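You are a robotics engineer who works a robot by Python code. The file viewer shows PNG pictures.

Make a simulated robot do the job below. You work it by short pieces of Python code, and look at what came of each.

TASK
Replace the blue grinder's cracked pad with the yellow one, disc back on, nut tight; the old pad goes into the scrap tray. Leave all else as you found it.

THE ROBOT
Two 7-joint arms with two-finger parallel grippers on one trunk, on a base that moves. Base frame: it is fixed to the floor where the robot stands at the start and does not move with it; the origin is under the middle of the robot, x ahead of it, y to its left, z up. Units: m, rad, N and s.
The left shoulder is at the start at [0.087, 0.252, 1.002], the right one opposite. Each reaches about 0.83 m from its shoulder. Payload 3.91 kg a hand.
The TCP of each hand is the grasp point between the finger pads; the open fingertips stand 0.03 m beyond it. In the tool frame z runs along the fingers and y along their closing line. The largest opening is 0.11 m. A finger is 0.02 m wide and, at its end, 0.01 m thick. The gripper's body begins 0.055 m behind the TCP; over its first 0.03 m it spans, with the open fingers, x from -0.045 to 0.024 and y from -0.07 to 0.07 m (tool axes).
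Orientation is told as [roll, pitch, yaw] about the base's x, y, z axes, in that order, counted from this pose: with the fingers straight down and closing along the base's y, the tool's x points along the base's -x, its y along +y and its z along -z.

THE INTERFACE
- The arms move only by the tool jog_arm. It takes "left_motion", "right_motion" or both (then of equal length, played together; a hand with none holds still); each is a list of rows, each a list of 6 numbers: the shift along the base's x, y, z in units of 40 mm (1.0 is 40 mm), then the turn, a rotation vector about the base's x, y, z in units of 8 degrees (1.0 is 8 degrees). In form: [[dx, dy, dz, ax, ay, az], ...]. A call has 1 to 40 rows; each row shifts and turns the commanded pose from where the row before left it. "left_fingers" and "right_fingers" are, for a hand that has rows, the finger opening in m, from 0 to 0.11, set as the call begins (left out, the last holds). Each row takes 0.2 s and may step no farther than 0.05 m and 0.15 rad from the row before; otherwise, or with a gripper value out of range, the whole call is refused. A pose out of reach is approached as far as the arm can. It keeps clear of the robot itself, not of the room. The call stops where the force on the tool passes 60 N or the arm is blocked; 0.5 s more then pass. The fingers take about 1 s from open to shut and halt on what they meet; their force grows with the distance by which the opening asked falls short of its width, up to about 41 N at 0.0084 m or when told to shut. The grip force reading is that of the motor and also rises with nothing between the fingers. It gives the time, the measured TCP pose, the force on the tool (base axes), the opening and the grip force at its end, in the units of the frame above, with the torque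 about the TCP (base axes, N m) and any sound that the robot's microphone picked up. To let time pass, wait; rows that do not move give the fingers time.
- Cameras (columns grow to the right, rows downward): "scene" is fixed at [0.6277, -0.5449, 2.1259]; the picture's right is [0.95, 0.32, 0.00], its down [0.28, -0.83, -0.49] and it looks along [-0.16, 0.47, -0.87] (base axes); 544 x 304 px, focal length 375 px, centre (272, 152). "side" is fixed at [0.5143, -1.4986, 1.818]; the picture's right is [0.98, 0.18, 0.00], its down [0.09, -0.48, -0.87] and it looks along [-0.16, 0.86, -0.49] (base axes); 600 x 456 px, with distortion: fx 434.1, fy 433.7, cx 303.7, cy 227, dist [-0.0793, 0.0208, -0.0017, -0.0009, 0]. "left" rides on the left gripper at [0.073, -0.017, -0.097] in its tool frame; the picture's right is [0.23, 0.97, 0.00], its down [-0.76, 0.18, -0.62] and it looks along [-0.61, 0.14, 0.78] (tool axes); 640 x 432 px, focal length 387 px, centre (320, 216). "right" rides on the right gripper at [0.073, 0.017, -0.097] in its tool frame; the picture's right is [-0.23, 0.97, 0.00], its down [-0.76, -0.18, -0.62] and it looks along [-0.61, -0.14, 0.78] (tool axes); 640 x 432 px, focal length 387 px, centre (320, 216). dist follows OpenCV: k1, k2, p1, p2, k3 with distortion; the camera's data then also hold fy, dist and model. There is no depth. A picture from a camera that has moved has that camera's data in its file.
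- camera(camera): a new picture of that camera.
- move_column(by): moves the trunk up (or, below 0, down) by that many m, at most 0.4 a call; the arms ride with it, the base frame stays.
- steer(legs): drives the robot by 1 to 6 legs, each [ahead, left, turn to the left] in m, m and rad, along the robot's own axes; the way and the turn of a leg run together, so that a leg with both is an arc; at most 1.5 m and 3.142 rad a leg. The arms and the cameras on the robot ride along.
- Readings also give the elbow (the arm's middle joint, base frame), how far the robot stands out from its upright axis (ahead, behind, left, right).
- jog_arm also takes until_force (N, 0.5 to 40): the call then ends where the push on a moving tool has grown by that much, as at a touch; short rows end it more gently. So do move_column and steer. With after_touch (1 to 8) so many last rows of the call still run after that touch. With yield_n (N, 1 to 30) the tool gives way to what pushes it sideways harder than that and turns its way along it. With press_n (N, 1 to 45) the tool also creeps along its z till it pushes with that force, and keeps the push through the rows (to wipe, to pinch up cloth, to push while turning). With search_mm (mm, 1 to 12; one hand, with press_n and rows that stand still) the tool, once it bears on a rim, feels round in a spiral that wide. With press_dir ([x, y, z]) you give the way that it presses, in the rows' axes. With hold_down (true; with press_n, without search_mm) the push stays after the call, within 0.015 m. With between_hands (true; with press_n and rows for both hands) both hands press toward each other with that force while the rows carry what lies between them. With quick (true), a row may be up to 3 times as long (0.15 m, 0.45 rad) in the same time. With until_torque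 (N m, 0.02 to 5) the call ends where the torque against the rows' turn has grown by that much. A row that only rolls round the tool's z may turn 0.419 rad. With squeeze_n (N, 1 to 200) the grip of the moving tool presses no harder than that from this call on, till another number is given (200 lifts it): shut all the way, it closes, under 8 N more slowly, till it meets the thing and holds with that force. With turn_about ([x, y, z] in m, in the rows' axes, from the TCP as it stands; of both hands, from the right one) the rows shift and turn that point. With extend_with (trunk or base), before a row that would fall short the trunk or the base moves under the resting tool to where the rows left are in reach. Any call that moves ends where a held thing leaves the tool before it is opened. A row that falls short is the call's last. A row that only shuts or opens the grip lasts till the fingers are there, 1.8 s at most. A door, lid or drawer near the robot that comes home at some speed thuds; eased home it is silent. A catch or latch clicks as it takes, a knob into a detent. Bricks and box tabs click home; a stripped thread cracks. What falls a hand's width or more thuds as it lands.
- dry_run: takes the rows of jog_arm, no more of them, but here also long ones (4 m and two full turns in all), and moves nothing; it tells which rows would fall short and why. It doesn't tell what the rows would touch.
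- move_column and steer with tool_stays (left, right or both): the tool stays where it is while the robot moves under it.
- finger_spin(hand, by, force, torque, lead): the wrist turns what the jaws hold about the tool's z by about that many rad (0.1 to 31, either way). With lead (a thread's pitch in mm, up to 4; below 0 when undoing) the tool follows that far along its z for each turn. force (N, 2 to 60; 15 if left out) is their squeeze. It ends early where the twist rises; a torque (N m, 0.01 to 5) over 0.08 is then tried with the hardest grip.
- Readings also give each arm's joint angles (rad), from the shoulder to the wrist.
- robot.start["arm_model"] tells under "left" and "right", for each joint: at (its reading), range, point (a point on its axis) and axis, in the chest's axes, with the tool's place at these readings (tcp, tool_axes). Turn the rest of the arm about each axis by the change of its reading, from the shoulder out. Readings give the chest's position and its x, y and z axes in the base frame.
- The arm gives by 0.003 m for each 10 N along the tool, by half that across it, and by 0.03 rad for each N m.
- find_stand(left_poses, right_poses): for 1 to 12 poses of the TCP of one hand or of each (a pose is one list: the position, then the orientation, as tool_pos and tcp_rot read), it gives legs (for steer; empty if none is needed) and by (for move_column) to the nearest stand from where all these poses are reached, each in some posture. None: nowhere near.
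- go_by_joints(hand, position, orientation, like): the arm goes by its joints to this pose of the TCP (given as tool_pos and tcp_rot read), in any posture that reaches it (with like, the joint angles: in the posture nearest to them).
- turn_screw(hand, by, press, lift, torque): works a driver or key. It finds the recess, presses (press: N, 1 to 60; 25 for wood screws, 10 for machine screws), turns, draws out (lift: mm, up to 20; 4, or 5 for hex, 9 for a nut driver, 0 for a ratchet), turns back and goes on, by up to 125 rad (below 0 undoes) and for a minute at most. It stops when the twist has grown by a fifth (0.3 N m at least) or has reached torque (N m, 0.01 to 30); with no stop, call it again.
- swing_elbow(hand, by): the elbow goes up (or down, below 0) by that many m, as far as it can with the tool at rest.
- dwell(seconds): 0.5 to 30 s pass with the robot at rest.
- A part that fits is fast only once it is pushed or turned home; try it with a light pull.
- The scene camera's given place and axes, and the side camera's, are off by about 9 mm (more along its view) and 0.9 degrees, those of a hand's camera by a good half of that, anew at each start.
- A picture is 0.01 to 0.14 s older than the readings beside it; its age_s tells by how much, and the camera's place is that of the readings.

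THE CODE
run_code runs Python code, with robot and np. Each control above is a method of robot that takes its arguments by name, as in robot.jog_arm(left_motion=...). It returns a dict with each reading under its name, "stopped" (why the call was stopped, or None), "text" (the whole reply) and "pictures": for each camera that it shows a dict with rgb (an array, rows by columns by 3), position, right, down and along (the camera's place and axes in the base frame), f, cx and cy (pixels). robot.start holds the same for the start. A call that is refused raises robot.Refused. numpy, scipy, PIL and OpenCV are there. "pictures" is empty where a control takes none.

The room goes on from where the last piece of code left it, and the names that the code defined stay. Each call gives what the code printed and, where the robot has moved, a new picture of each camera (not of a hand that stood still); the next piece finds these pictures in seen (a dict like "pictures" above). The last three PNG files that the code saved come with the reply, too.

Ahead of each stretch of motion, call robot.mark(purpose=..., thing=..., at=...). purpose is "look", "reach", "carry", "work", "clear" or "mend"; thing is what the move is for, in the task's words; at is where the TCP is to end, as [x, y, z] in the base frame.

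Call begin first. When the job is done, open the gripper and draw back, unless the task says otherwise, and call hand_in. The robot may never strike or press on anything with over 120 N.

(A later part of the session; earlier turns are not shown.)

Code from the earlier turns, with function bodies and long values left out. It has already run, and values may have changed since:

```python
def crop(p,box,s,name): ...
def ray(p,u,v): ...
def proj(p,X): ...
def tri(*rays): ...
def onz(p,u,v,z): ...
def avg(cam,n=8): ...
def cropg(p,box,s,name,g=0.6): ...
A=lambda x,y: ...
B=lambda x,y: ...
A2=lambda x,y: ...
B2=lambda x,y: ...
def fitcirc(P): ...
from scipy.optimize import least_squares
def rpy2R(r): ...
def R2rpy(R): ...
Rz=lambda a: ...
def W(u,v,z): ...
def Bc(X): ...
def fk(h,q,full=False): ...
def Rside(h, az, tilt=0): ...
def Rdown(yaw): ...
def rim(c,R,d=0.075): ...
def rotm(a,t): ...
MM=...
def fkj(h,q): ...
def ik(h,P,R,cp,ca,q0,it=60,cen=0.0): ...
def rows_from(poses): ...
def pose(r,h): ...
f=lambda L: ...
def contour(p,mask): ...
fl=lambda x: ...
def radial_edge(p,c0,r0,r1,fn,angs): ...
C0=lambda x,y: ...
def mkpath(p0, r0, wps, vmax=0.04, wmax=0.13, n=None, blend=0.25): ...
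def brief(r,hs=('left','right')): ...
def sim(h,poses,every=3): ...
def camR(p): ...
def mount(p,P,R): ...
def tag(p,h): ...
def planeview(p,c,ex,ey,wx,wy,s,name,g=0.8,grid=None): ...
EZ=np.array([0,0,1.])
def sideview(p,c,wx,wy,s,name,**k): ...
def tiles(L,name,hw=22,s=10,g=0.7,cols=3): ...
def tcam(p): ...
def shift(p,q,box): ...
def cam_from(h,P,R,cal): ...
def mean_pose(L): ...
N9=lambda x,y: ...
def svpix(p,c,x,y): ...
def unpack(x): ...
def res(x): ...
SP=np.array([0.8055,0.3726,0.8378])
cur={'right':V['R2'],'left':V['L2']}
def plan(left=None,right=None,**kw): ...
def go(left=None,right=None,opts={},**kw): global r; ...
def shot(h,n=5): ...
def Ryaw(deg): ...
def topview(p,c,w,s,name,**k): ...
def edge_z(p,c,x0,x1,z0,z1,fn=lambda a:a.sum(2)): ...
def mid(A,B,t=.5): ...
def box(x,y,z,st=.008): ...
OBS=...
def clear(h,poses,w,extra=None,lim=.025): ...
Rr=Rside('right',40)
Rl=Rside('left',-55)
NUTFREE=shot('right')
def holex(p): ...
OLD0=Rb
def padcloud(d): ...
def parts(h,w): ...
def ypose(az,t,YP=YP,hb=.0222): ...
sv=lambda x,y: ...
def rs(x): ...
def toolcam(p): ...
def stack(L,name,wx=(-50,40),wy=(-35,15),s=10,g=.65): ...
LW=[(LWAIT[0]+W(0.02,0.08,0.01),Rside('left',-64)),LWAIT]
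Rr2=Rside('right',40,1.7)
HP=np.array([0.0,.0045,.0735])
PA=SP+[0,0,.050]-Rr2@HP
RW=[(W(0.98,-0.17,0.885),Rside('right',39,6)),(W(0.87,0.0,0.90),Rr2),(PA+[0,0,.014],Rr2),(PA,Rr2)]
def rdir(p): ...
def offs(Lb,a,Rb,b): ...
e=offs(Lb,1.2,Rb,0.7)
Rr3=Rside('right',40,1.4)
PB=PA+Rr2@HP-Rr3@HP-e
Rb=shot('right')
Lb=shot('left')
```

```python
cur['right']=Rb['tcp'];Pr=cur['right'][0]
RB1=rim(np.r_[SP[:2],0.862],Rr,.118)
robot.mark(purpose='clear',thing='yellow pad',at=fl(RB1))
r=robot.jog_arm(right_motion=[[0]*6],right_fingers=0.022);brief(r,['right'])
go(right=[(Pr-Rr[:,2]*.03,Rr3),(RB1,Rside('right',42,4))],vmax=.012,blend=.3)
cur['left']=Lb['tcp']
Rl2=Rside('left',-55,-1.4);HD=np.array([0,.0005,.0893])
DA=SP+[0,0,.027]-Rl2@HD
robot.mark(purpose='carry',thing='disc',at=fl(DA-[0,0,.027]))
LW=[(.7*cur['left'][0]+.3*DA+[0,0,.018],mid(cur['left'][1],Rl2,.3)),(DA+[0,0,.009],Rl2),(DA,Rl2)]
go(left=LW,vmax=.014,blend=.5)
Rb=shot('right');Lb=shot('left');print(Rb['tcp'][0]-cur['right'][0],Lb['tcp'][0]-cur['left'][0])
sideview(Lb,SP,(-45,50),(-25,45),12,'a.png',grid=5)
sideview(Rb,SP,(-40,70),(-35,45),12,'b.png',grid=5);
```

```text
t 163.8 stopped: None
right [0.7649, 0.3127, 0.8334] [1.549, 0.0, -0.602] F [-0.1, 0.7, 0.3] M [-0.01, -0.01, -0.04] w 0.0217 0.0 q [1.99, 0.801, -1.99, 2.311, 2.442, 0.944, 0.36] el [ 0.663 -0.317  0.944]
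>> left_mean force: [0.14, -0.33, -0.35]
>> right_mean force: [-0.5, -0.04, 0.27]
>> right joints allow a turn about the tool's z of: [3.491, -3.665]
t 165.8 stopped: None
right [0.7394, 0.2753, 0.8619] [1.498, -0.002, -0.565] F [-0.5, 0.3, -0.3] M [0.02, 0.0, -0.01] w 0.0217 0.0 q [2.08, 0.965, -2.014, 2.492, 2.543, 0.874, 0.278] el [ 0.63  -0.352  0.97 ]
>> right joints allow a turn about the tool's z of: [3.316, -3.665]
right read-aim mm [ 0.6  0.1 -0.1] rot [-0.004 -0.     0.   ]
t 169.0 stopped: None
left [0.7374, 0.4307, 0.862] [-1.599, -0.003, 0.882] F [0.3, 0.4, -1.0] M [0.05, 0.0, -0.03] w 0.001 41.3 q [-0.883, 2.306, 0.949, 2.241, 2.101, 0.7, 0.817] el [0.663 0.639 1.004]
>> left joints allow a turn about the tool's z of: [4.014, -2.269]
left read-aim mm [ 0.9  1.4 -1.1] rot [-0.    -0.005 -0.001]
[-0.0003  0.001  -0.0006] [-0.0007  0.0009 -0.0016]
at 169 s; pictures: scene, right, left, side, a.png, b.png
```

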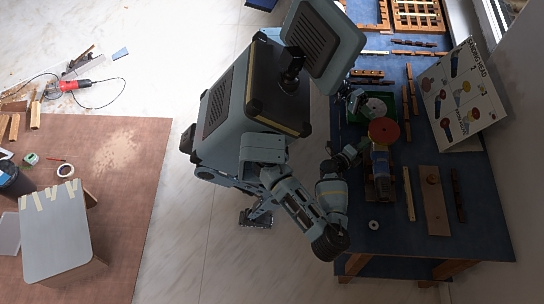

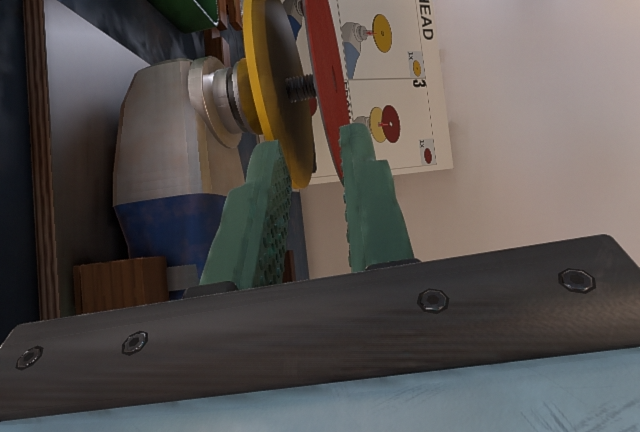

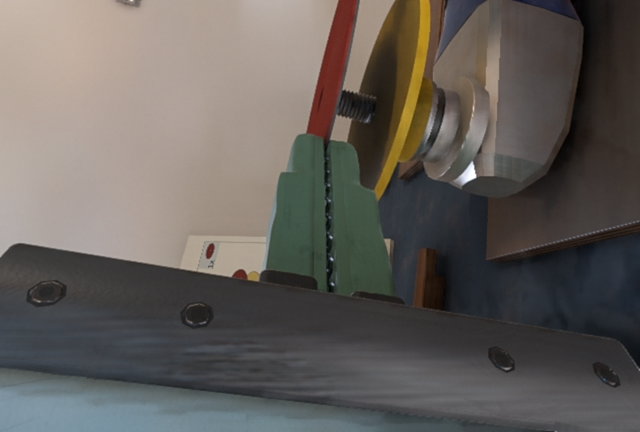

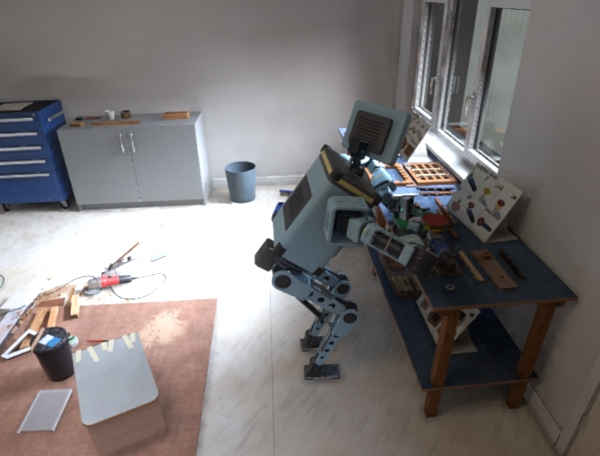

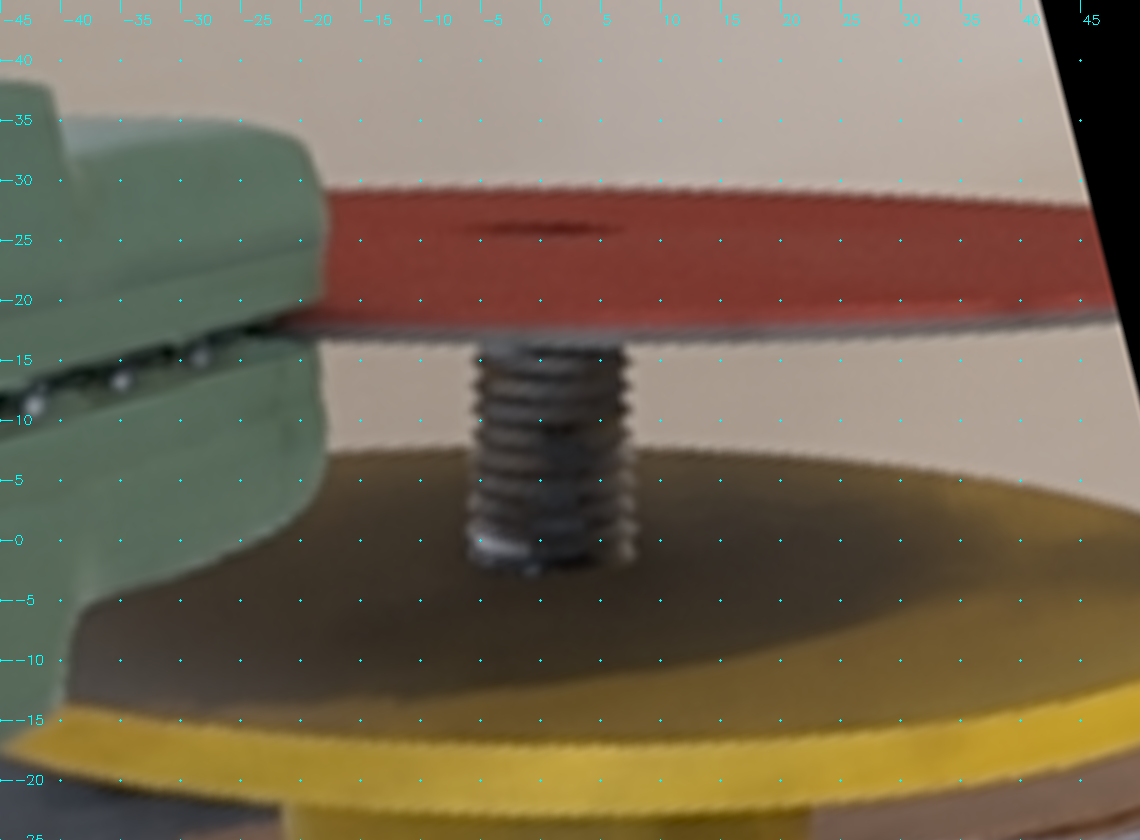

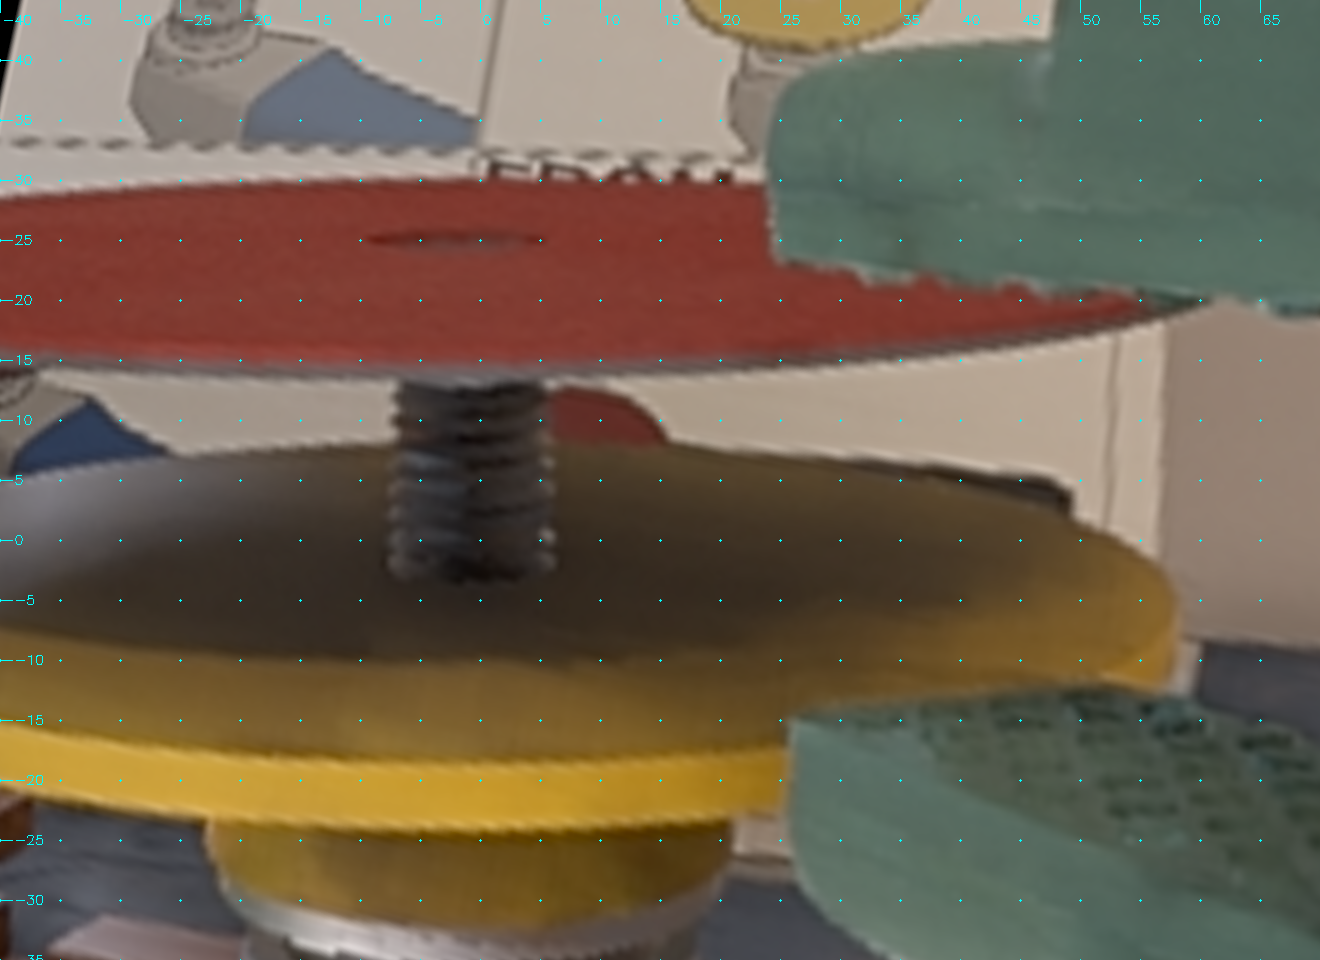

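```python
e=offs(Lb,-0.6,Rb,-1.3);print(e)
DB=DA-e
robot.mark(purpose='carry',thing='disc',at=fl(DB-[0,0,.026]))
go(left=[(DB-[0,0,.002],Rl2),(DB-[0,0,.011],Rl2)],vmax=.0018,opts=dict(until_force=2.5))
Rb=shot('right');Lb=shot('left')
sideview(Lb,SP,(-45,50),(-25,35),10,'a.png',grid=5)
sideview(Rb,SP,(-40,70),(-25,35),10,'b.png',grid=5);
```

```text
[-0.0009  0.0009  0.    ]
t 170.9 stopped: None
left [0.7358, 0.4298, 0.8536] [-1.599, -0.003, 0.882] F [0.0, 0.2, 0.0] M [0.02, 0.01, 0.01] w 0.001 40.7 q [-0.906, 2.318, 0.944, 2.227, 2.077, 0.712, 0.824] el [0.665 0.633 1.   ]
>> left joints allow a turn about the tool's z of: [4.014, -2.269]
left read-aim mm [-1.6  1.5  1.5] rot [-0.    -0.005 -0.001]
at 171 s; pictures: scene, left, side, a.png, b.png
```

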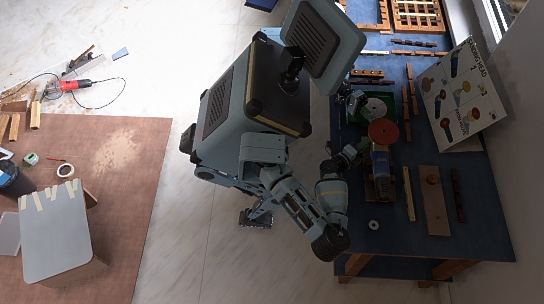

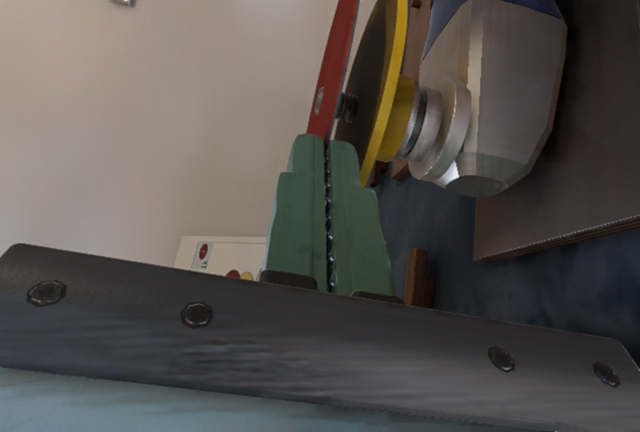

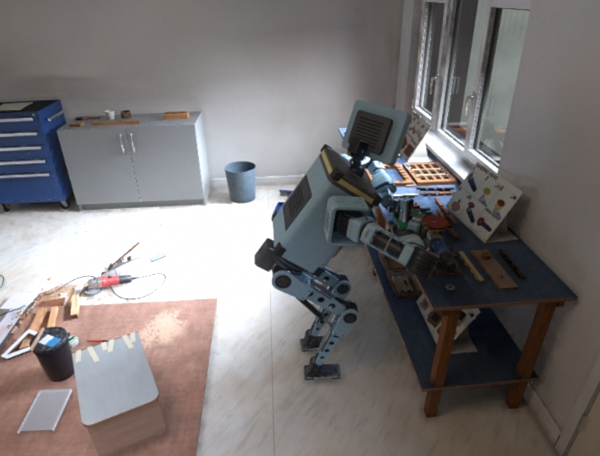

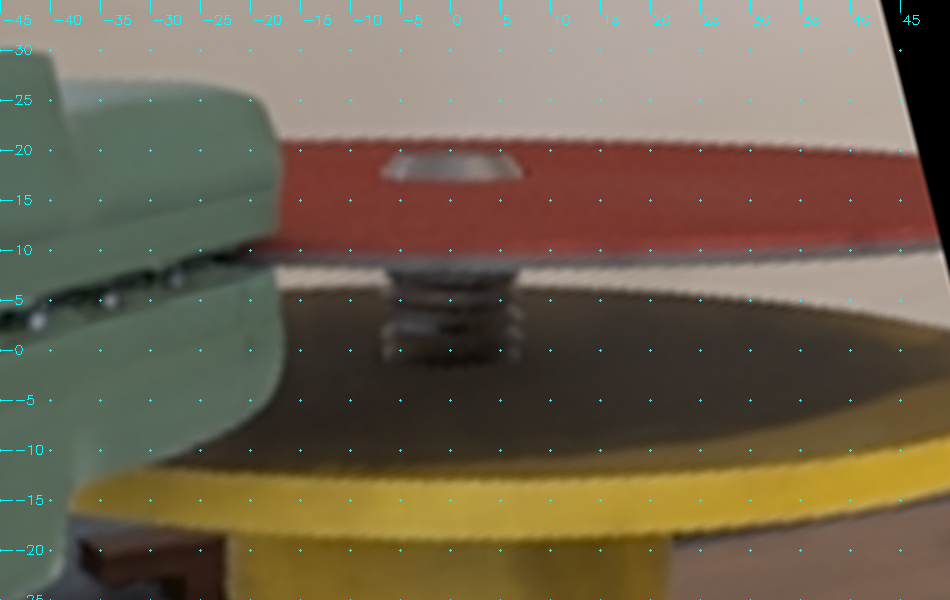

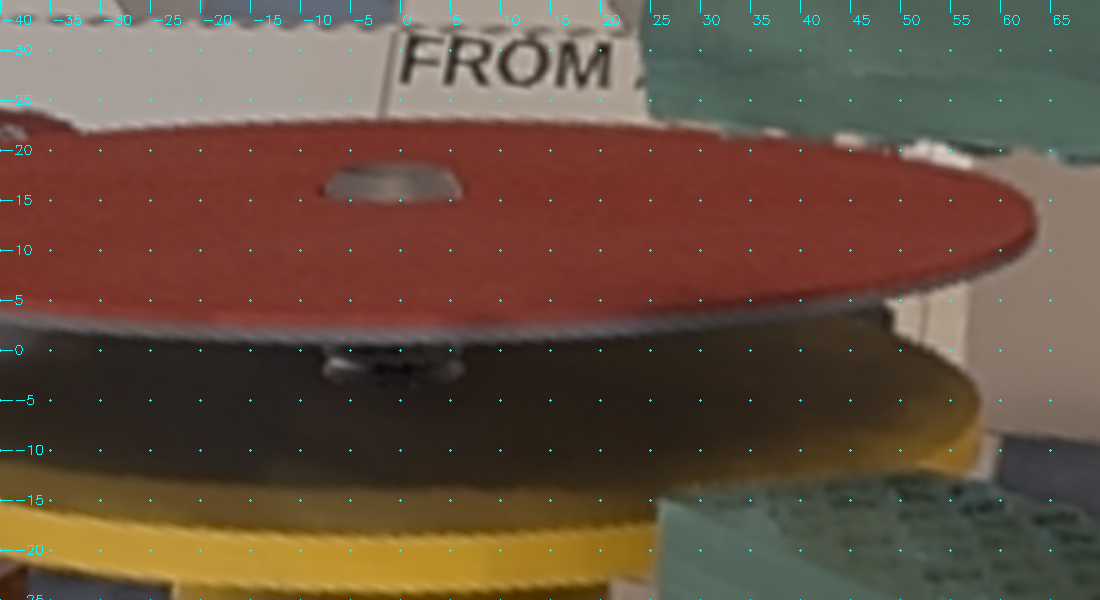

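```python
robot.mark(purpose='carry',thing='disc',at=fl(DB-[0,0,.0275]))
go(left=[(DB-[0,0,.0277],Rl2)],vmax=.0025,opts=dict(until_force=2.5))
Rb=shot('right');Lb=shot('left')
sideview(Lb,SP,(-45,50),(-25,35),10,'a.png',grid=5)
sideview(Rb,SP,(-40,70),(-25,35),10,'b.png',grid=5)
def nutfit(p,z,c0):
    a=planeview(p,np.r_[c0[:2],z],np.array([1.,0,0]),np.array([0,1.,0]),(-28,28),(-28,28),12,'c.png',grid=5)
nutfit(NUTFREE,0.7345,NUTFREE['tcp'][0]);print(NUTFREE['tcp'][0])
```

```text
t 173.1 stopped: None
left [0.7368, 0.4269, 0.8362] [-1.601, -0.003, 0.882] F [1.0, -0.3, 1.0] M [-0.02, -0.02, 0.02] w 0.001 40.5 q [-0.948, 2.334, 0.937, 2.196, 2.032, 0.735, 0.84] el [0.67  0.629 0.989]
>> left joints allow a turn about the tool's z of: [4.014, -2.269]
left read-aim mm [-0.6 -1.4  0.8] rot [-0.001 -0.006 -0.001]
[0.8556 0.0208 0.7512]
at 173 s; pictures: scene, left, side, a.png, b.png, c.png
```

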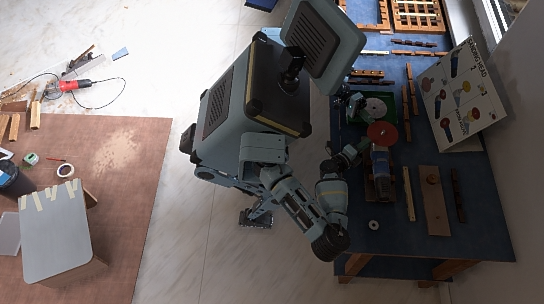

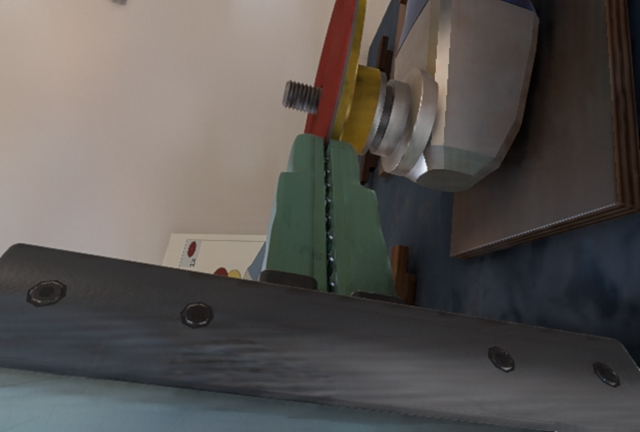

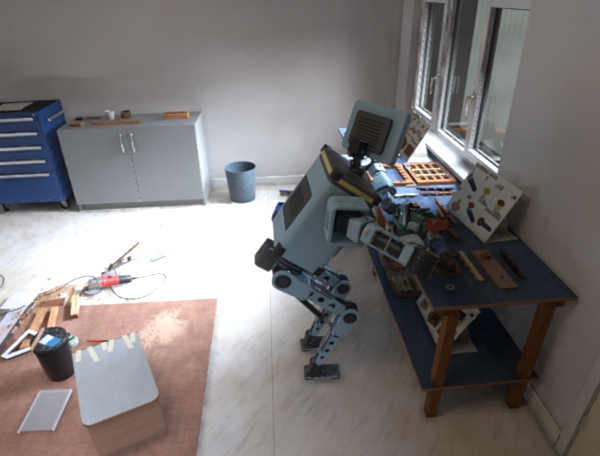

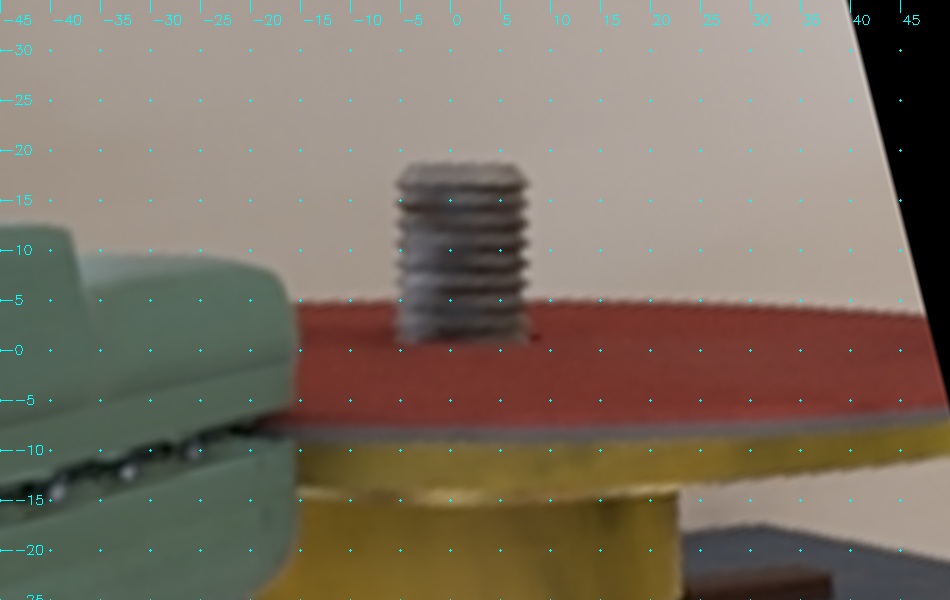

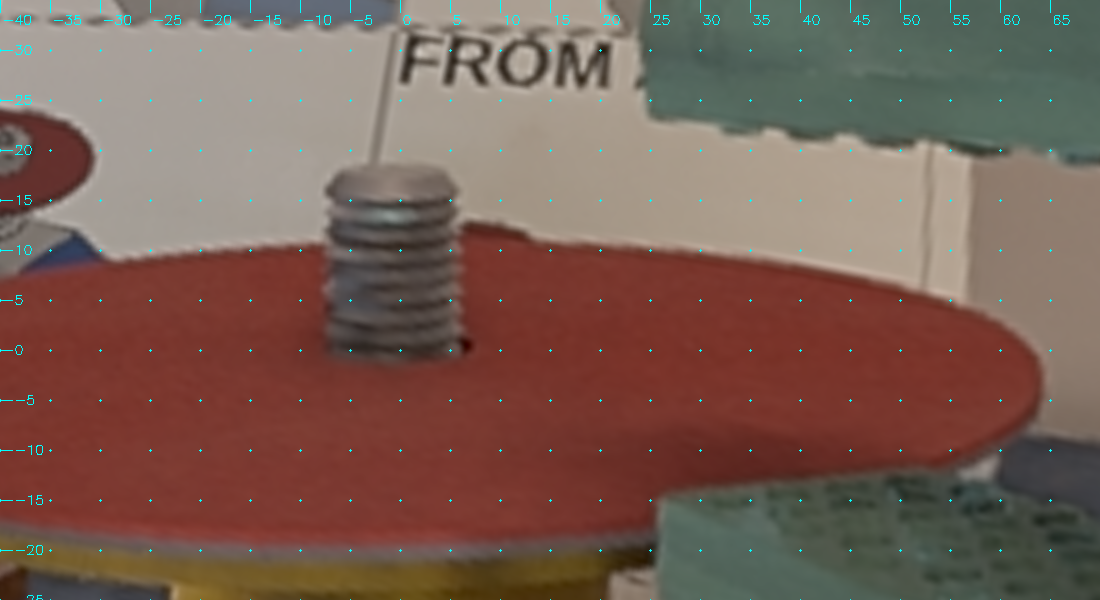

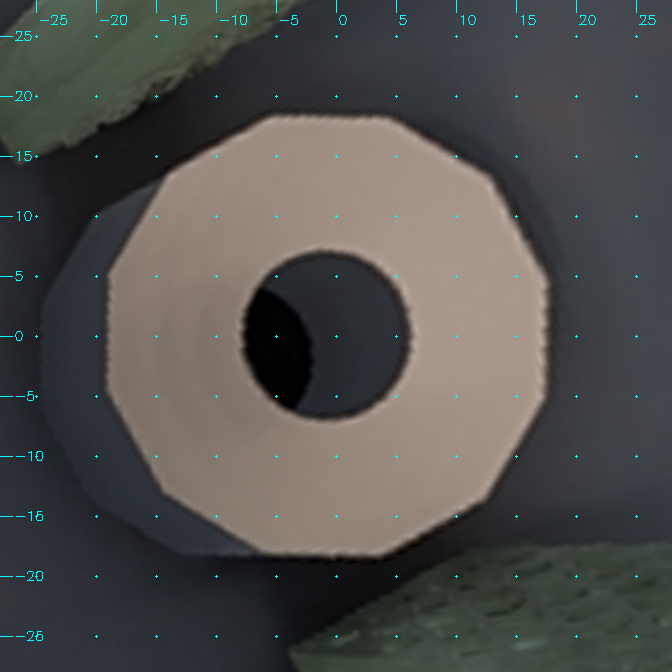

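```python
robot.mark(purpose='carry',thing='disc',at=fl(cur['left'][0]-Rl[:,2]*.0009))
go(left=[(cur['left'][0]-Rl[:,2]*.0009-[0,0,.0003],Rl2)],n=1)
LWATCH=(rim(np.r_[SP[:2],0.842],Rside('left',-58),.122),Rside('left',-58))
robot.mark(purpose='clear',thing='disc',at=fl(LWATCH[0]))
r=robot.jog_arm(left_motion=[[0]*6],left_fingers=0.025);brief(r,['left'])
NG=np.array([0.8551,0.0207,0.7518])
LW=[(cur['left'][0]-Rl[:,2]*.015,Rl2),LWATCH]
RW=[(W(0.83,-0.08,0.89),Rside('right',20,25)),(NG+[0,0,.10],mid(Rside('right',10,40),Ryaw(29.1),.7)),(NG+[0,0,.035],Ryaw(29.1))]
ps=mkpath(*cur['right'],RW,blend=.5,vmax=.025,wmax=.12)
clear('right',ps,.055)
after=[(NG,Ryaw(29.1)),(NG+[0,0,.15],Ryaw(29.1)),(SP+[0,0,.07],Ryaw(119.1)),(SP+[0,0,.035],Ryaw(119.1)),(SP+[0,0,.035],Ryaw(-30))]
print(len(ps),robot.dry_run(right_motion=rows_from(ps+after))['text']);sim('right',ps,2)
```

```text
t 173.4 stopped: None
left [0.7369, 0.4288, 0.8358] [-1.601, -0.003, 0.882] F [-0.4, 0.2, 1.2] M [-0.04, -0.06, -0.01] w 0.001 40.7 q [-0.949, 2.334, 0.937, 2.196, 2.028, 0.735, 0.841] el [0.67  0.629 0.986]
>> left joints allow a turn about the tool's z of: [4.014, -2.269]
left read-aim mm [ 0.2 -0.1  0.7] rot [-0.001 -0.006 -0.001]
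t 174.1 stopped: None
left [0.7371, 0.4287, 0.8362] [-1.601, -0.003, 0.882] F [-0.1, -0.1, -0.4] M [0.02, 0.02, 0.01] w 0.025 0.0 q [-0.951, 2.334, 0.937, 2.194, 2.026, 0.737, 0.841] el [0.67  0.629 0.986]
>> left_mean force: [-0.24, 0.14, 0.7]
>> right_mean force: [-0.09, -0.04, 0.12]
>> left joints allow a turn about the tool's z of: [4.014, -2.269]
right {('fing', 'nut'): (0.0234, 24)}
25 right hand would fall short: row 3, 4, 5, 6, 7, 8, 9, 10, 11, 12, 13, 14, 15, 16, 17, 18, 19, 20, 21, 22, 23, 24, 25, 26, 27 (row 3: joint 4 at its end (1 is at the shoulder); short by 0.023 m and 0.087 rad; another posture of the arm reaches the last pose; with extend_with the robot looks for a place from which the rows are in reach)
0 [ 2.07  0.96 -2.01  2.48  2.53  0.88  0.28] 0.003 el [ 0.63 -0.35  0.97] wr [ 0.64 -0.06  0.88] tcp [0.786 0.066 0.862]
2 [ 2.14  1.03 -2.03  2.48  2.65  0.87  0.25] 0.019 el [ 0.61 -0.37  0.98] wr [ 0.65 -0.07  0.89] tcp [0.792 0.044 0.866]
4 [ 2.46  1.09 -2.26  2.48  2.83  0.87  0.27] 0.036 el [ 0.59 -0.38  1.03] wr [ 0.65 -0.1   0.92] tcp [ 0.806 -0.002  0.875]
6 [ 2.91  1.07 -2.54  2.48  2.83  0.82  0.34] 0.114 el [ 0.57 -0.38  1.1 ] wr [ 0.66 -0.12  0.95] tcp [ 0.818 -0.044  0.882]
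8 [ 2.94  1.19 -2.54  2.48  2.83  0.7  -0.  ] 0.181 el [ 0.54 -0.4   1.08] wr [ 0.67 -0.15  0.97] tcp [ 0.826 -0.08   0.884]
10 [ 2.94  1.29 -2.54  2.48  2.83  0.66 -0.51] 0.279 el [ 0.51 -0.41  1.06] wr [ 0.69 -0.18  0.99] tcp [ 0.83  -0.11   0.881]
12 [ 2.94  1.36 -2.54  2.48  2.83  0.77 -1.08] 0.396 el [ 0.5  -0.42  1.04] wr [ 0.71 -0.21  1.01] tcp [ 0.83  -0.134  0.874]
14 [ 2.94  1.45 -2.18  2.48  2.83  1.35 -1.44] 0.594 el [ 0.48 -0.42  1.04] wr [ 0.74 -0.23  1.02] tcp [ 0.829 -0.158  0.867]
16 [ 2.94  1.65 -2.03  2.48  2.83  1.92 -1.44] 0.729 el [ 0.43 -0.43  1.  ] wr [ 0.76 -0.24  1.03] tcp [ 0.829 -0.182  0.86 ]
18 [ 2.94  1.62 -2.    2.48  2.83  1.98 -1.63] 0.755 el [ 0.43 -0.43  1.  ] wr [ 0.79 -0.24  1.03] tcp [ 0.829 -0.201  0.848]
20 [ 2.88  1.55 -1.89  2.48  2.83  1.98 -1.85] 0.783 el [ 0.45 -0.43  1.02] wr [ 0.81 -0.24  1.01] tcp [ 0.829 -0.209  0.828]
22 [ 2.2   1.45 -1.31  2.48  2.83  1.98 -2.06] 0.748 el [ 0.48 -0.42  1.01] wr [ 0.82 -0.22  0.99] tcp [ 0.829 -0.21   0.801]
24 [ 1.15  0.26  0.31  2.19  2.83  1.98 -2.97] 0.428 el [ 0.61 -0.19  0.75] wr [ 0.83 -0.21  0.98] tcp [ 0.829 -0.21   0.787]
at 174 s; pictures: scene, left, side
```

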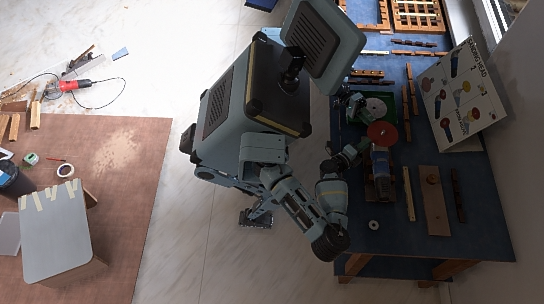

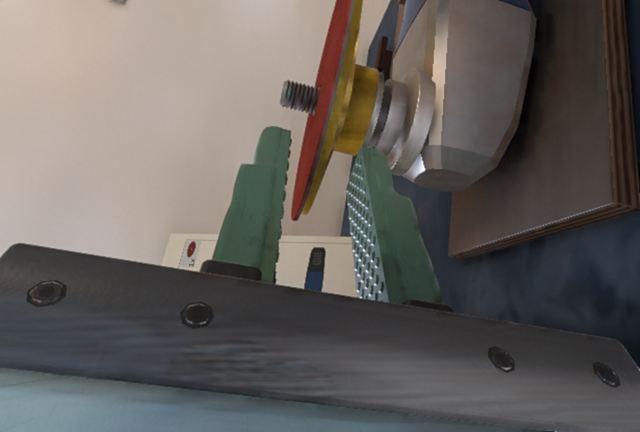

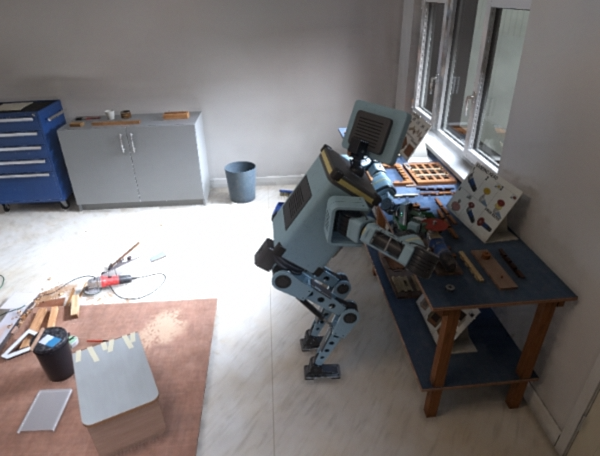

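```python
OBS['disc']=((.814,.939),(.08,.205),(.8,.839))
cp=np.array(r['chest position']);ca=np.array(r['chest axes']).T
qa=np.array(r['right_joint angles'])
Pend=NG+[0,0,.075]
qb,e,el=ik('right',Pend,Ryaw(29.1),cp,ca,[2.2,1.17,-1.65,1.89,1.57,-1.49,0.49]);print(qb,e)
def wfk(h,q):
    P,R,_,_=fkj(h,q);U_,_,Vt=np.linalg.svd(ca@R);return cp+ca@P,U_@Vt
js=[wfk('right',qa+(qb-qa)*t) for t in np.linspace(0,1,13)]
for P,R in js: print(Bc(P).round(3),Bc(P+.03*R[:,2]).round(3),Bc(R[:,2]).round(2))
clear('right',js,.055)
d0=cur['right'][0]-js[0][0];print(d0)
RW=[(P+d0*(1-i/12),R) for i,(P,R) in enumerate(js)][1:-1]+[(Pend,Ryaw(29.1)),(NG+[0,0,.03],Ryaw(29.1))]
ps=mkpath(*cur['right'],RW,blend=.5,vmax=.028,wmax=.12)
print(len(ps),robot.dry_run(right_motion=rows_from(ps+after))['text'])
```

```text
[ 2.2598  1.1597 -1.623   1.8812  1.6015 -1.5742  0.4817] 4.9075974108198194e-06
[0.785 0.067 0.862] [0.808 0.087 0.86 ] [ 0.74  0.67 -0.07]
[0.785 0.081 0.871] [0.805 0.104 0.869] [ 0.64  0.77 -0.05]
[0.784 0.089 0.873] [0.8   0.114 0.871] [ 0.52  0.85 -0.07]
[0.782 0.091 0.871] [0.795 0.118 0.867] [ 0.41  0.9  -0.12]
[0.782 0.086 0.863] [0.791 0.114 0.856] [ 0.31  0.93 -0.21]
[0.784 0.073 0.851] [0.791 0.101 0.841] [ 0.23  0.92 -0.33]
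[0.789 0.053 0.837] [0.794 0.079 0.824] [ 0.17  0.87 -0.46]
[0.797 0.024 0.824] [0.801 0.048 0.806] [ 0.13  0.79 -0.6 ]
[ 0.807 -0.013  0.813] [0.81  0.008 0.791] [ 0.1   0.68 -0.73]
[ 0.817 -0.056  0.807] [ 0.819 -0.04   0.782] [ 0.09  0.53 -0.84]
[ 0.825 -0.104  0.806] [ 0.827 -0.094  0.779] [ 0.07  0.36 -0.93]
[ 0.83  -0.157  0.813] [ 0.831 -0.151  0.784] [ 0.04  0.18 -0.98]
[ 0.829 -0.21   0.827] [ 0.829 -0.21   0.797] [ 0. -0. -1.]
right {('fing', 'disc'): (0.0009, 1), ('fing', 'grinder'): (-0.0068, 9), ('fing', 'blocks'): (-0.0025, 8), ('body', 'grinder'): (0.0198, 8)}
[ 0.0004 -0.0003 -0.0003]
24 every row is in reach
at 174 s; pictures: scene, side
```

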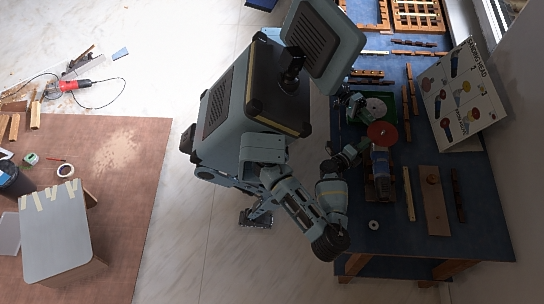

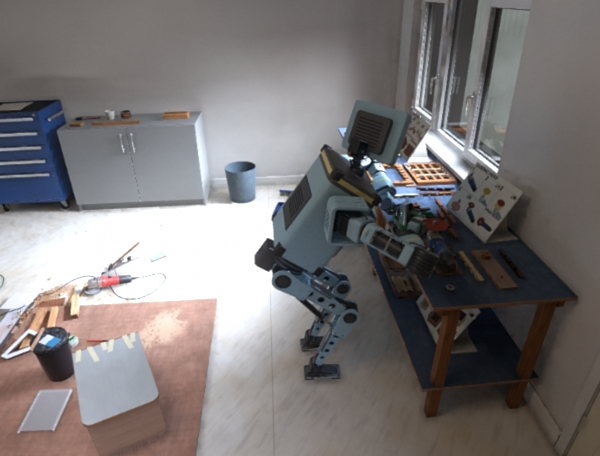

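```python
N=14;rg=MM['right']['rg']
Pa=js[0][0];Pm=W(0.815,-0.12,0.915);tt=np.linspace(0,1,N+1)
Pd=[(1-t)**2*Pa+2*t*(1-t)*Pm+t*t*Pend for t in tt]
def rs(x):
    Q=np.vstack([qa,x.reshape(-1,7),qb]);o=[np.diff(Q,2,axis=0).ravel()*3,np.diff(Q,1,axis=0).ravel()*.5]
    o+=[(cp+ca@fkj('right',q)[0]-p)*30 for q,p in zip(Q[1:-1],Pd[1:-1])];return np.concatenate(o)
x0=np.array([qa+(qb-qa)*t for t in tt[1:-1]])
s=least_squares(rs,x0.ravel(),bounds=(np.tile(rg[:,0]+.04,N-1),np.tile(rg[:,1]-.04,N-1)),max_nfev=25)
Q=np.vstack([qa,s.x.reshape(-1,7),qb]);js=[wfk('right',q) for q in Q]
for q,(P,R) in zip(Q,js): print(q.round(2),Bc(P).round(3),Bc(R[:,2]).round(2))
RW=[(P+d0*(1-i/N),R) for i,(P,R) in enumerate(js)][1:-1]+[(Pend,Ryaw(29.1)),(NG+[0,0,.03],Ryaw(29.1))]
ps=mkpath(*cur['right'],RW,blend=.5,vmax=.025,wmax=.12)
clear('right',ps,.055)
print(len(ps),robot.dry_run(right_motion=rows_from(ps+after))['text'])
print(robot.dry_run(**plan(left=LW,right=RW,blend=.5,vmax=.025,wmax=.12))['text'])
```

```text
[ 2.08  0.96 -2.02  2.49  2.54  0.87  0.28] [0.785 0.067 0.862] [ 0.74  0.67 -0.07]
[ 2.1   1.09 -2.    2.47  2.47  0.68  0.29] [0.79  0.041 0.869] [ 0.71  0.71 -0.07]
[ 2.12  1.21 -1.97  2.45  2.39  0.49  0.31] [0.794 0.016 0.874] [ 0.67  0.74 -0.08]
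[ 2.14  1.31 -1.94  2.42  2.33  0.31  0.32] [ 0.797 -0.009  0.878] [ 0.64  0.76 -0.11]
[ 2.17  1.39 -1.91  2.37  2.26  0.12  0.34] [ 0.801 -0.032  0.881] [ 0.6   0.78 -0.17]
[ 2.2   1.44 -1.87  2.33  2.19 -0.06  0.35] [ 0.805 -0.054  0.882] [ 0.56  0.79 -0.24]
[ 2.23  1.47 -1.83  2.28  2.13 -0.24  0.37] [ 0.808 -0.075  0.882] [ 0.53  0.78 -0.34]
[ 2.26  1.49 -1.78  2.23  2.07 -0.41  0.38] [ 0.811 -0.096  0.88 ] [ 0.49  0.75 -0.44]
[ 2.28  1.48 -1.75  2.19  2.   -0.59  0.39] [ 0.814 -0.115  0.877] [ 0.44  0.71 -0.55]
[ 2.3   1.46 -1.71  2.14  1.94 -0.76  0.41] [ 0.817 -0.133  0.872] [ 0.39  0.64 -0.66]
[ 2.31  1.42 -1.68  2.09  1.88 -0.93  0.42] [ 0.82  -0.151  0.866] [ 0.33  0.55 -0.77]
[ 2.31  1.37 -1.65  2.04  1.81 -1.09  0.44] [ 0.822 -0.167  0.858] [ 0.26  0.44 -0.86]
[ 2.3   1.31 -1.64  1.99  1.74 -1.26  0.45] [ 0.825 -0.182  0.849] [ 0.18  0.31 -0.93]
[ 2.29  1.24 -1.63  1.94  1.67 -1.42  0.47] [ 0.827 -0.197  0.838] [ 0.1   0.16 -0.98]
[ 2.26  1.16 -1.62  1.88  1.6  -1.57  0.48] [ 0.829 -0.21   0.827] [ 0. -0. -1.]
right {('fing', 'disc'): (0.0024, 0), ('fing', 'nut'): (0.0186, 21)}
22 every row is in reach
every row is in reach
at 174 s; pictures: scene, side
```

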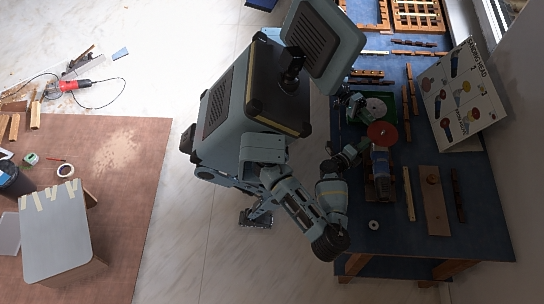

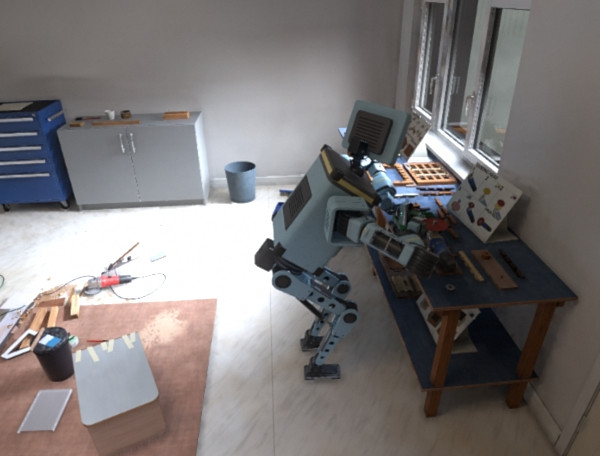

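```python
NG=np.array([0.8551,0.0207,0.7528])
RW=RW[:-1]+[(NG+[0,0,.004],Ryaw(29.1))]
robot.mark(purpose='reach',thing='nut',at=fl(NG))
go(left=LW,right=RW,blend=.5,vmax=.022,wmax=.11,opts=dict(right_fingers=0.055))
Rb=shot('right');Lb=shot('left');print(Rb['tcp'][0]-cur['right'][0])
sideview(Lb,SP,(-70,55),(-45,35),9,'a.png',grid=10)
topview(Rb,np.r_[Rb['tcp'][0][:2],0.7343],35,12,'b.png',grid=5);
```

```text
t 179.3 stopped: None
left [0.7164, 0.4547, 0.8408] [-1.574, 0.003, 0.831] F [-0.6, -1.0, 0.1] M [0.0, -0.03, 0.0] w 0.025 0.0 q [-0.852, 2.227, 0.843, 2.239, 1.871, 0.66, 0.997] el [0.642 0.658 1.009]
right [0.8551, 0.0196, 0.7568] [-0.001, 0.0, 0.505] F [-0.2, 0.6, 0.3] M [0.0, 0.0, -0.02] w 0.0549 0.0 q [2.403, 1.119, -2.018, 1.868, 1.585, -1.302, 0.489] el [ 0.584 -0.385  1.028]
>> left joints allow a turn about the tool's z of: [4.189, -2.094]
>> right joints allow a turn about the tool's z of: [2.443, -3.491]
left read-aim mm [ 1.  -0.2 -1.2] rot [-0.004 -0.     0.   ]
right read-aim mm [ 0.  -1.1  0. ] rot [-0.001 -0.    -0.003]
[-0.0005 -0.0008 -0.0008]
at 179 s; pictures: scene, right, left, side, a.png, b.png
```

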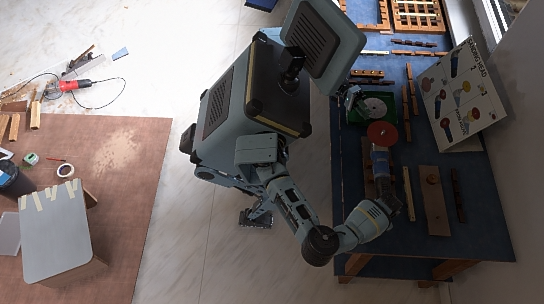

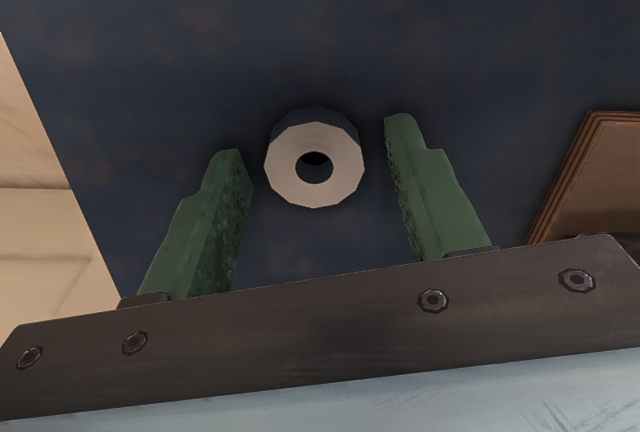

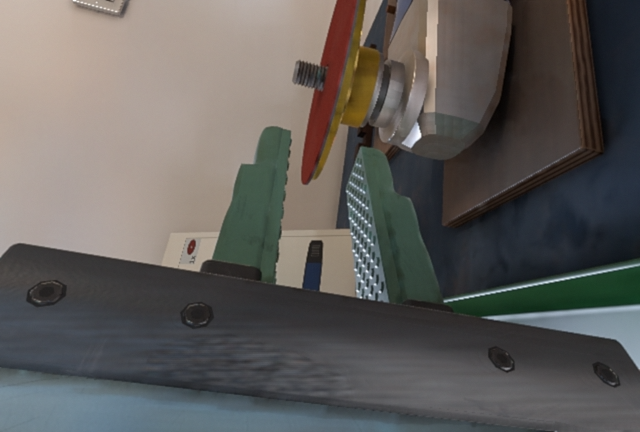

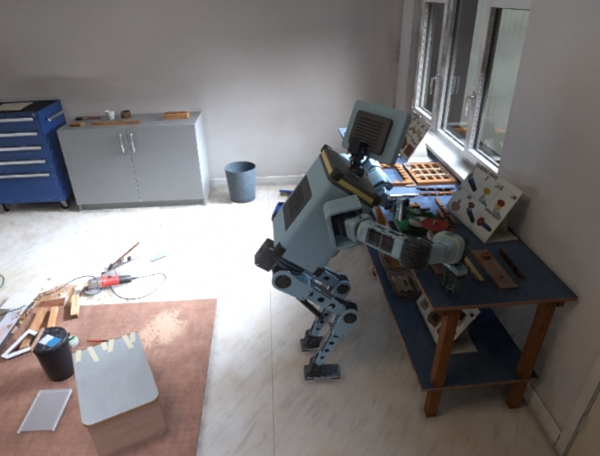

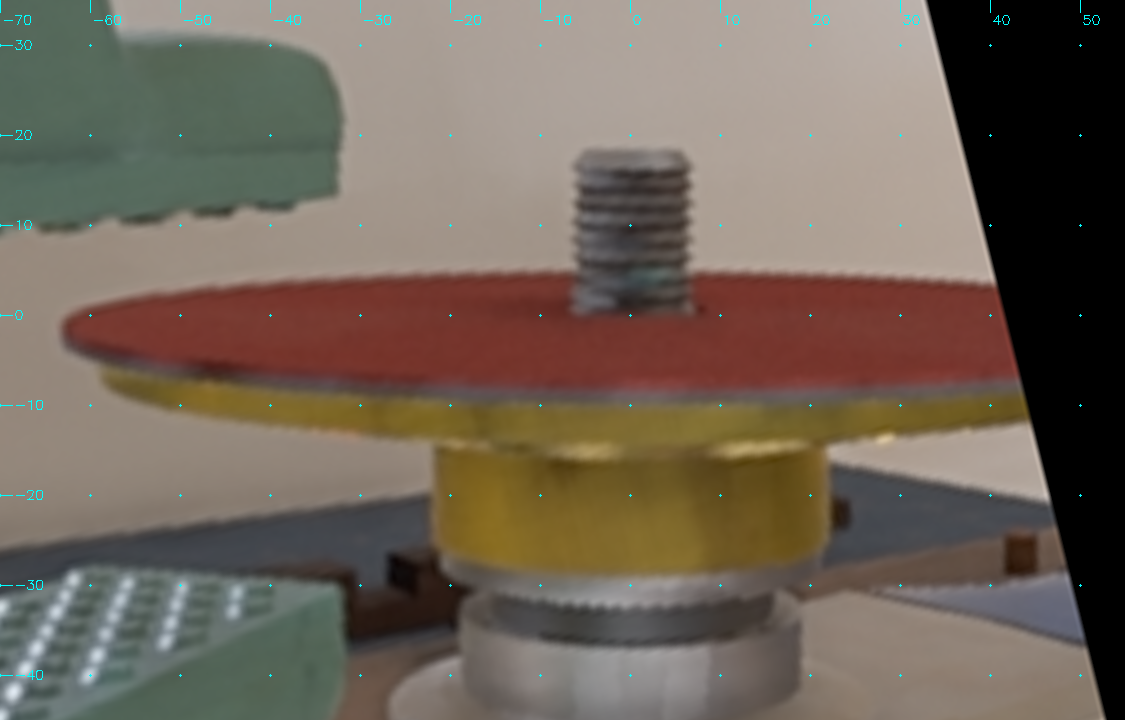

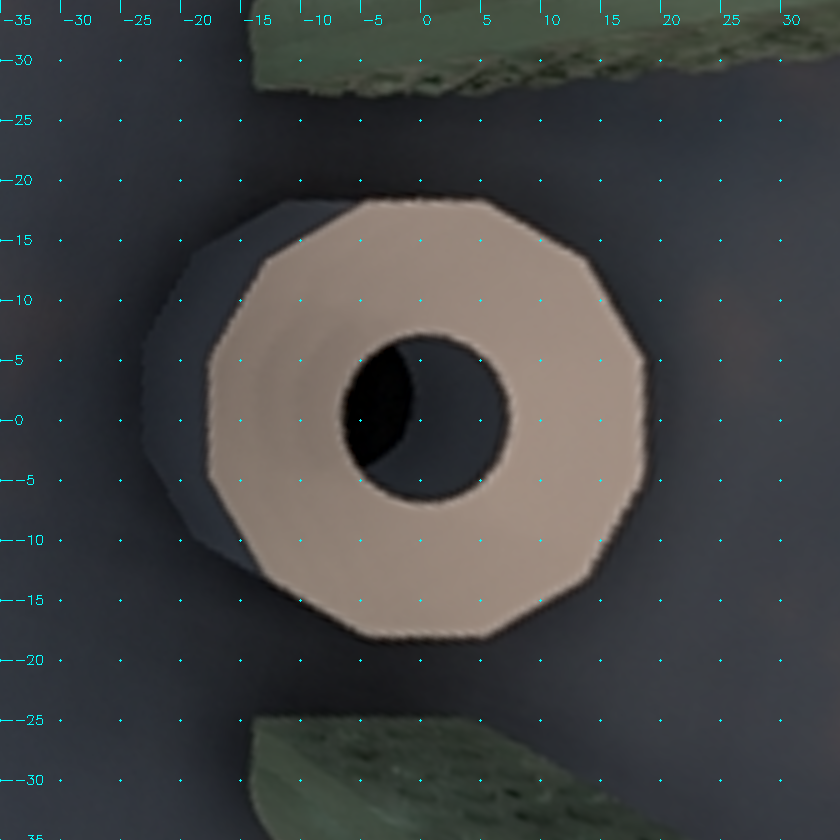

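```python
PN=cur['right'][0]+Rz(np.radians(29.1))@np.array([.0009,.0002,-.0033])
robot.mark(purpose='reach',thing='nut',at=fl(PN))
go(right=[(PN,Ryaw(29.1))],n=2)
r=robot.jog_arm(right_motion=[[0]*6],right_fingers=0.0);brief(r,['right'])
cur['right']=(PN+[-.0005,-.0008,-.0008],Ryaw(29.1))
PS=np.array([0.8052,0.3727,SP[2]+.019+.007+.0328])
RW=[(PN+[0,0,.11],Ryaw(40)),(W(0.85,-0.08,0.91),Ryaw(80)),(PS+[0,0,.022],Ryaw(149.1)),(PS,Ryaw(149.1))]
del OBS['nut']
ps=mkpath(*cur['right'],RW,blend=.5,vmax=.025,wmax=.13)
clear('right',ps,.036,box((-.018,.018),(-.018,.018),(.018,.033)))
t=robot.dry_run(right_motion=rows_from(ps))['text'];print(t)
if t.startswith('every') and r['right_grip_width']>.03:
    robot.mark(purpose='carry',thing='nut',at=fl(PS-[0,0,.017]))
    go(right=RW,blend=.5,vmax=.025,wmax=.13)
Rb=shot('right');Lb=shot('left');print(Rb['tcp'][0],Rb['tcp'][0]-cur['right'][0])
sideview(Lb,SP,(-45,45),(-15,50),12,'a.png',grid=5)
planeview(Rb,SP,np.array([1.,0,0]),np.array([0,1.,0]),(-70,70),(-70,70),7,'b.png',grid=10)
topview(Rb,Rb['tcp'][0]-[0,0,.0184],25,12,'c.png',grid=5);
```

```text
t 180.0 stopped: None
right [0.8557, 0.0226, 0.7557] [-0.001, 0.0, 0.505] F [-0.5, 0.2, 0.5] M [0.03, -0.01, -0.02] w 0.0549 0.1 q [2.395, 1.11, -2.016, 1.859, 1.585, -1.295, 0.489] el [ 0.587 -0.382  1.026]
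>> right joints allow a turn about the tool's z of: [2.443, -3.491]
right read-aim mm [-0.1  1.3  2.2] rot [-0.001 -0.    -0.003]
t 181.0 stopped: None
right [0.8563, 0.0217, 0.7547] [-0.001, 0.0, 0.505] F [-0.6, -0.5, 0.3] M [0.01, -0.02, 0.0] w 0.0359 40.9 q [2.395, 1.112, -2.016, 1.862, 1.583, -1.297, 0.49] el [ 0.587 -0.383  1.025]
>> left_mean force: [-0.03, 0.01, -0.14]
>> right_mean force: [0.05, 0.19, -0.2]
>> right joints allow a turn about the tool's z of: [2.443, -3.491]
right {('fing', 'table'): (0.0027, 0), ('held', 'table'): (-0.0003, 0), ('fing', 'spindle'): (0.0125, 23), ('held', 'spindle'): (0.0066, 23), ('held', 'disc'): (0.0246, 23)}
every row is in reach
t 186.0 stopped: None
right [0.8065, 0.3746, 0.8972] [-0.001, 0.001, 2.605] F [-0.5, -0.2, -2.0] M [0.02, -0.01, 0.03] w 0.0359 40.6 q [2.438, 0.201, -1.67, 1.428, 1.817, -1.559, -1.121] el [ 0.742 -0.132  1.085]
>> right joints allow a turn about the tool's z of: [4.538, -1.92]
right read-aim mm [1.3 1.9 0.6] rot [ 0.    -0.001  0.003]
[0.8055 0.3744 0.8972] [0.0003 0.0017 0.0006]
at 186 s; pictures: scene, right, side, a.png, b.png, c.png
```

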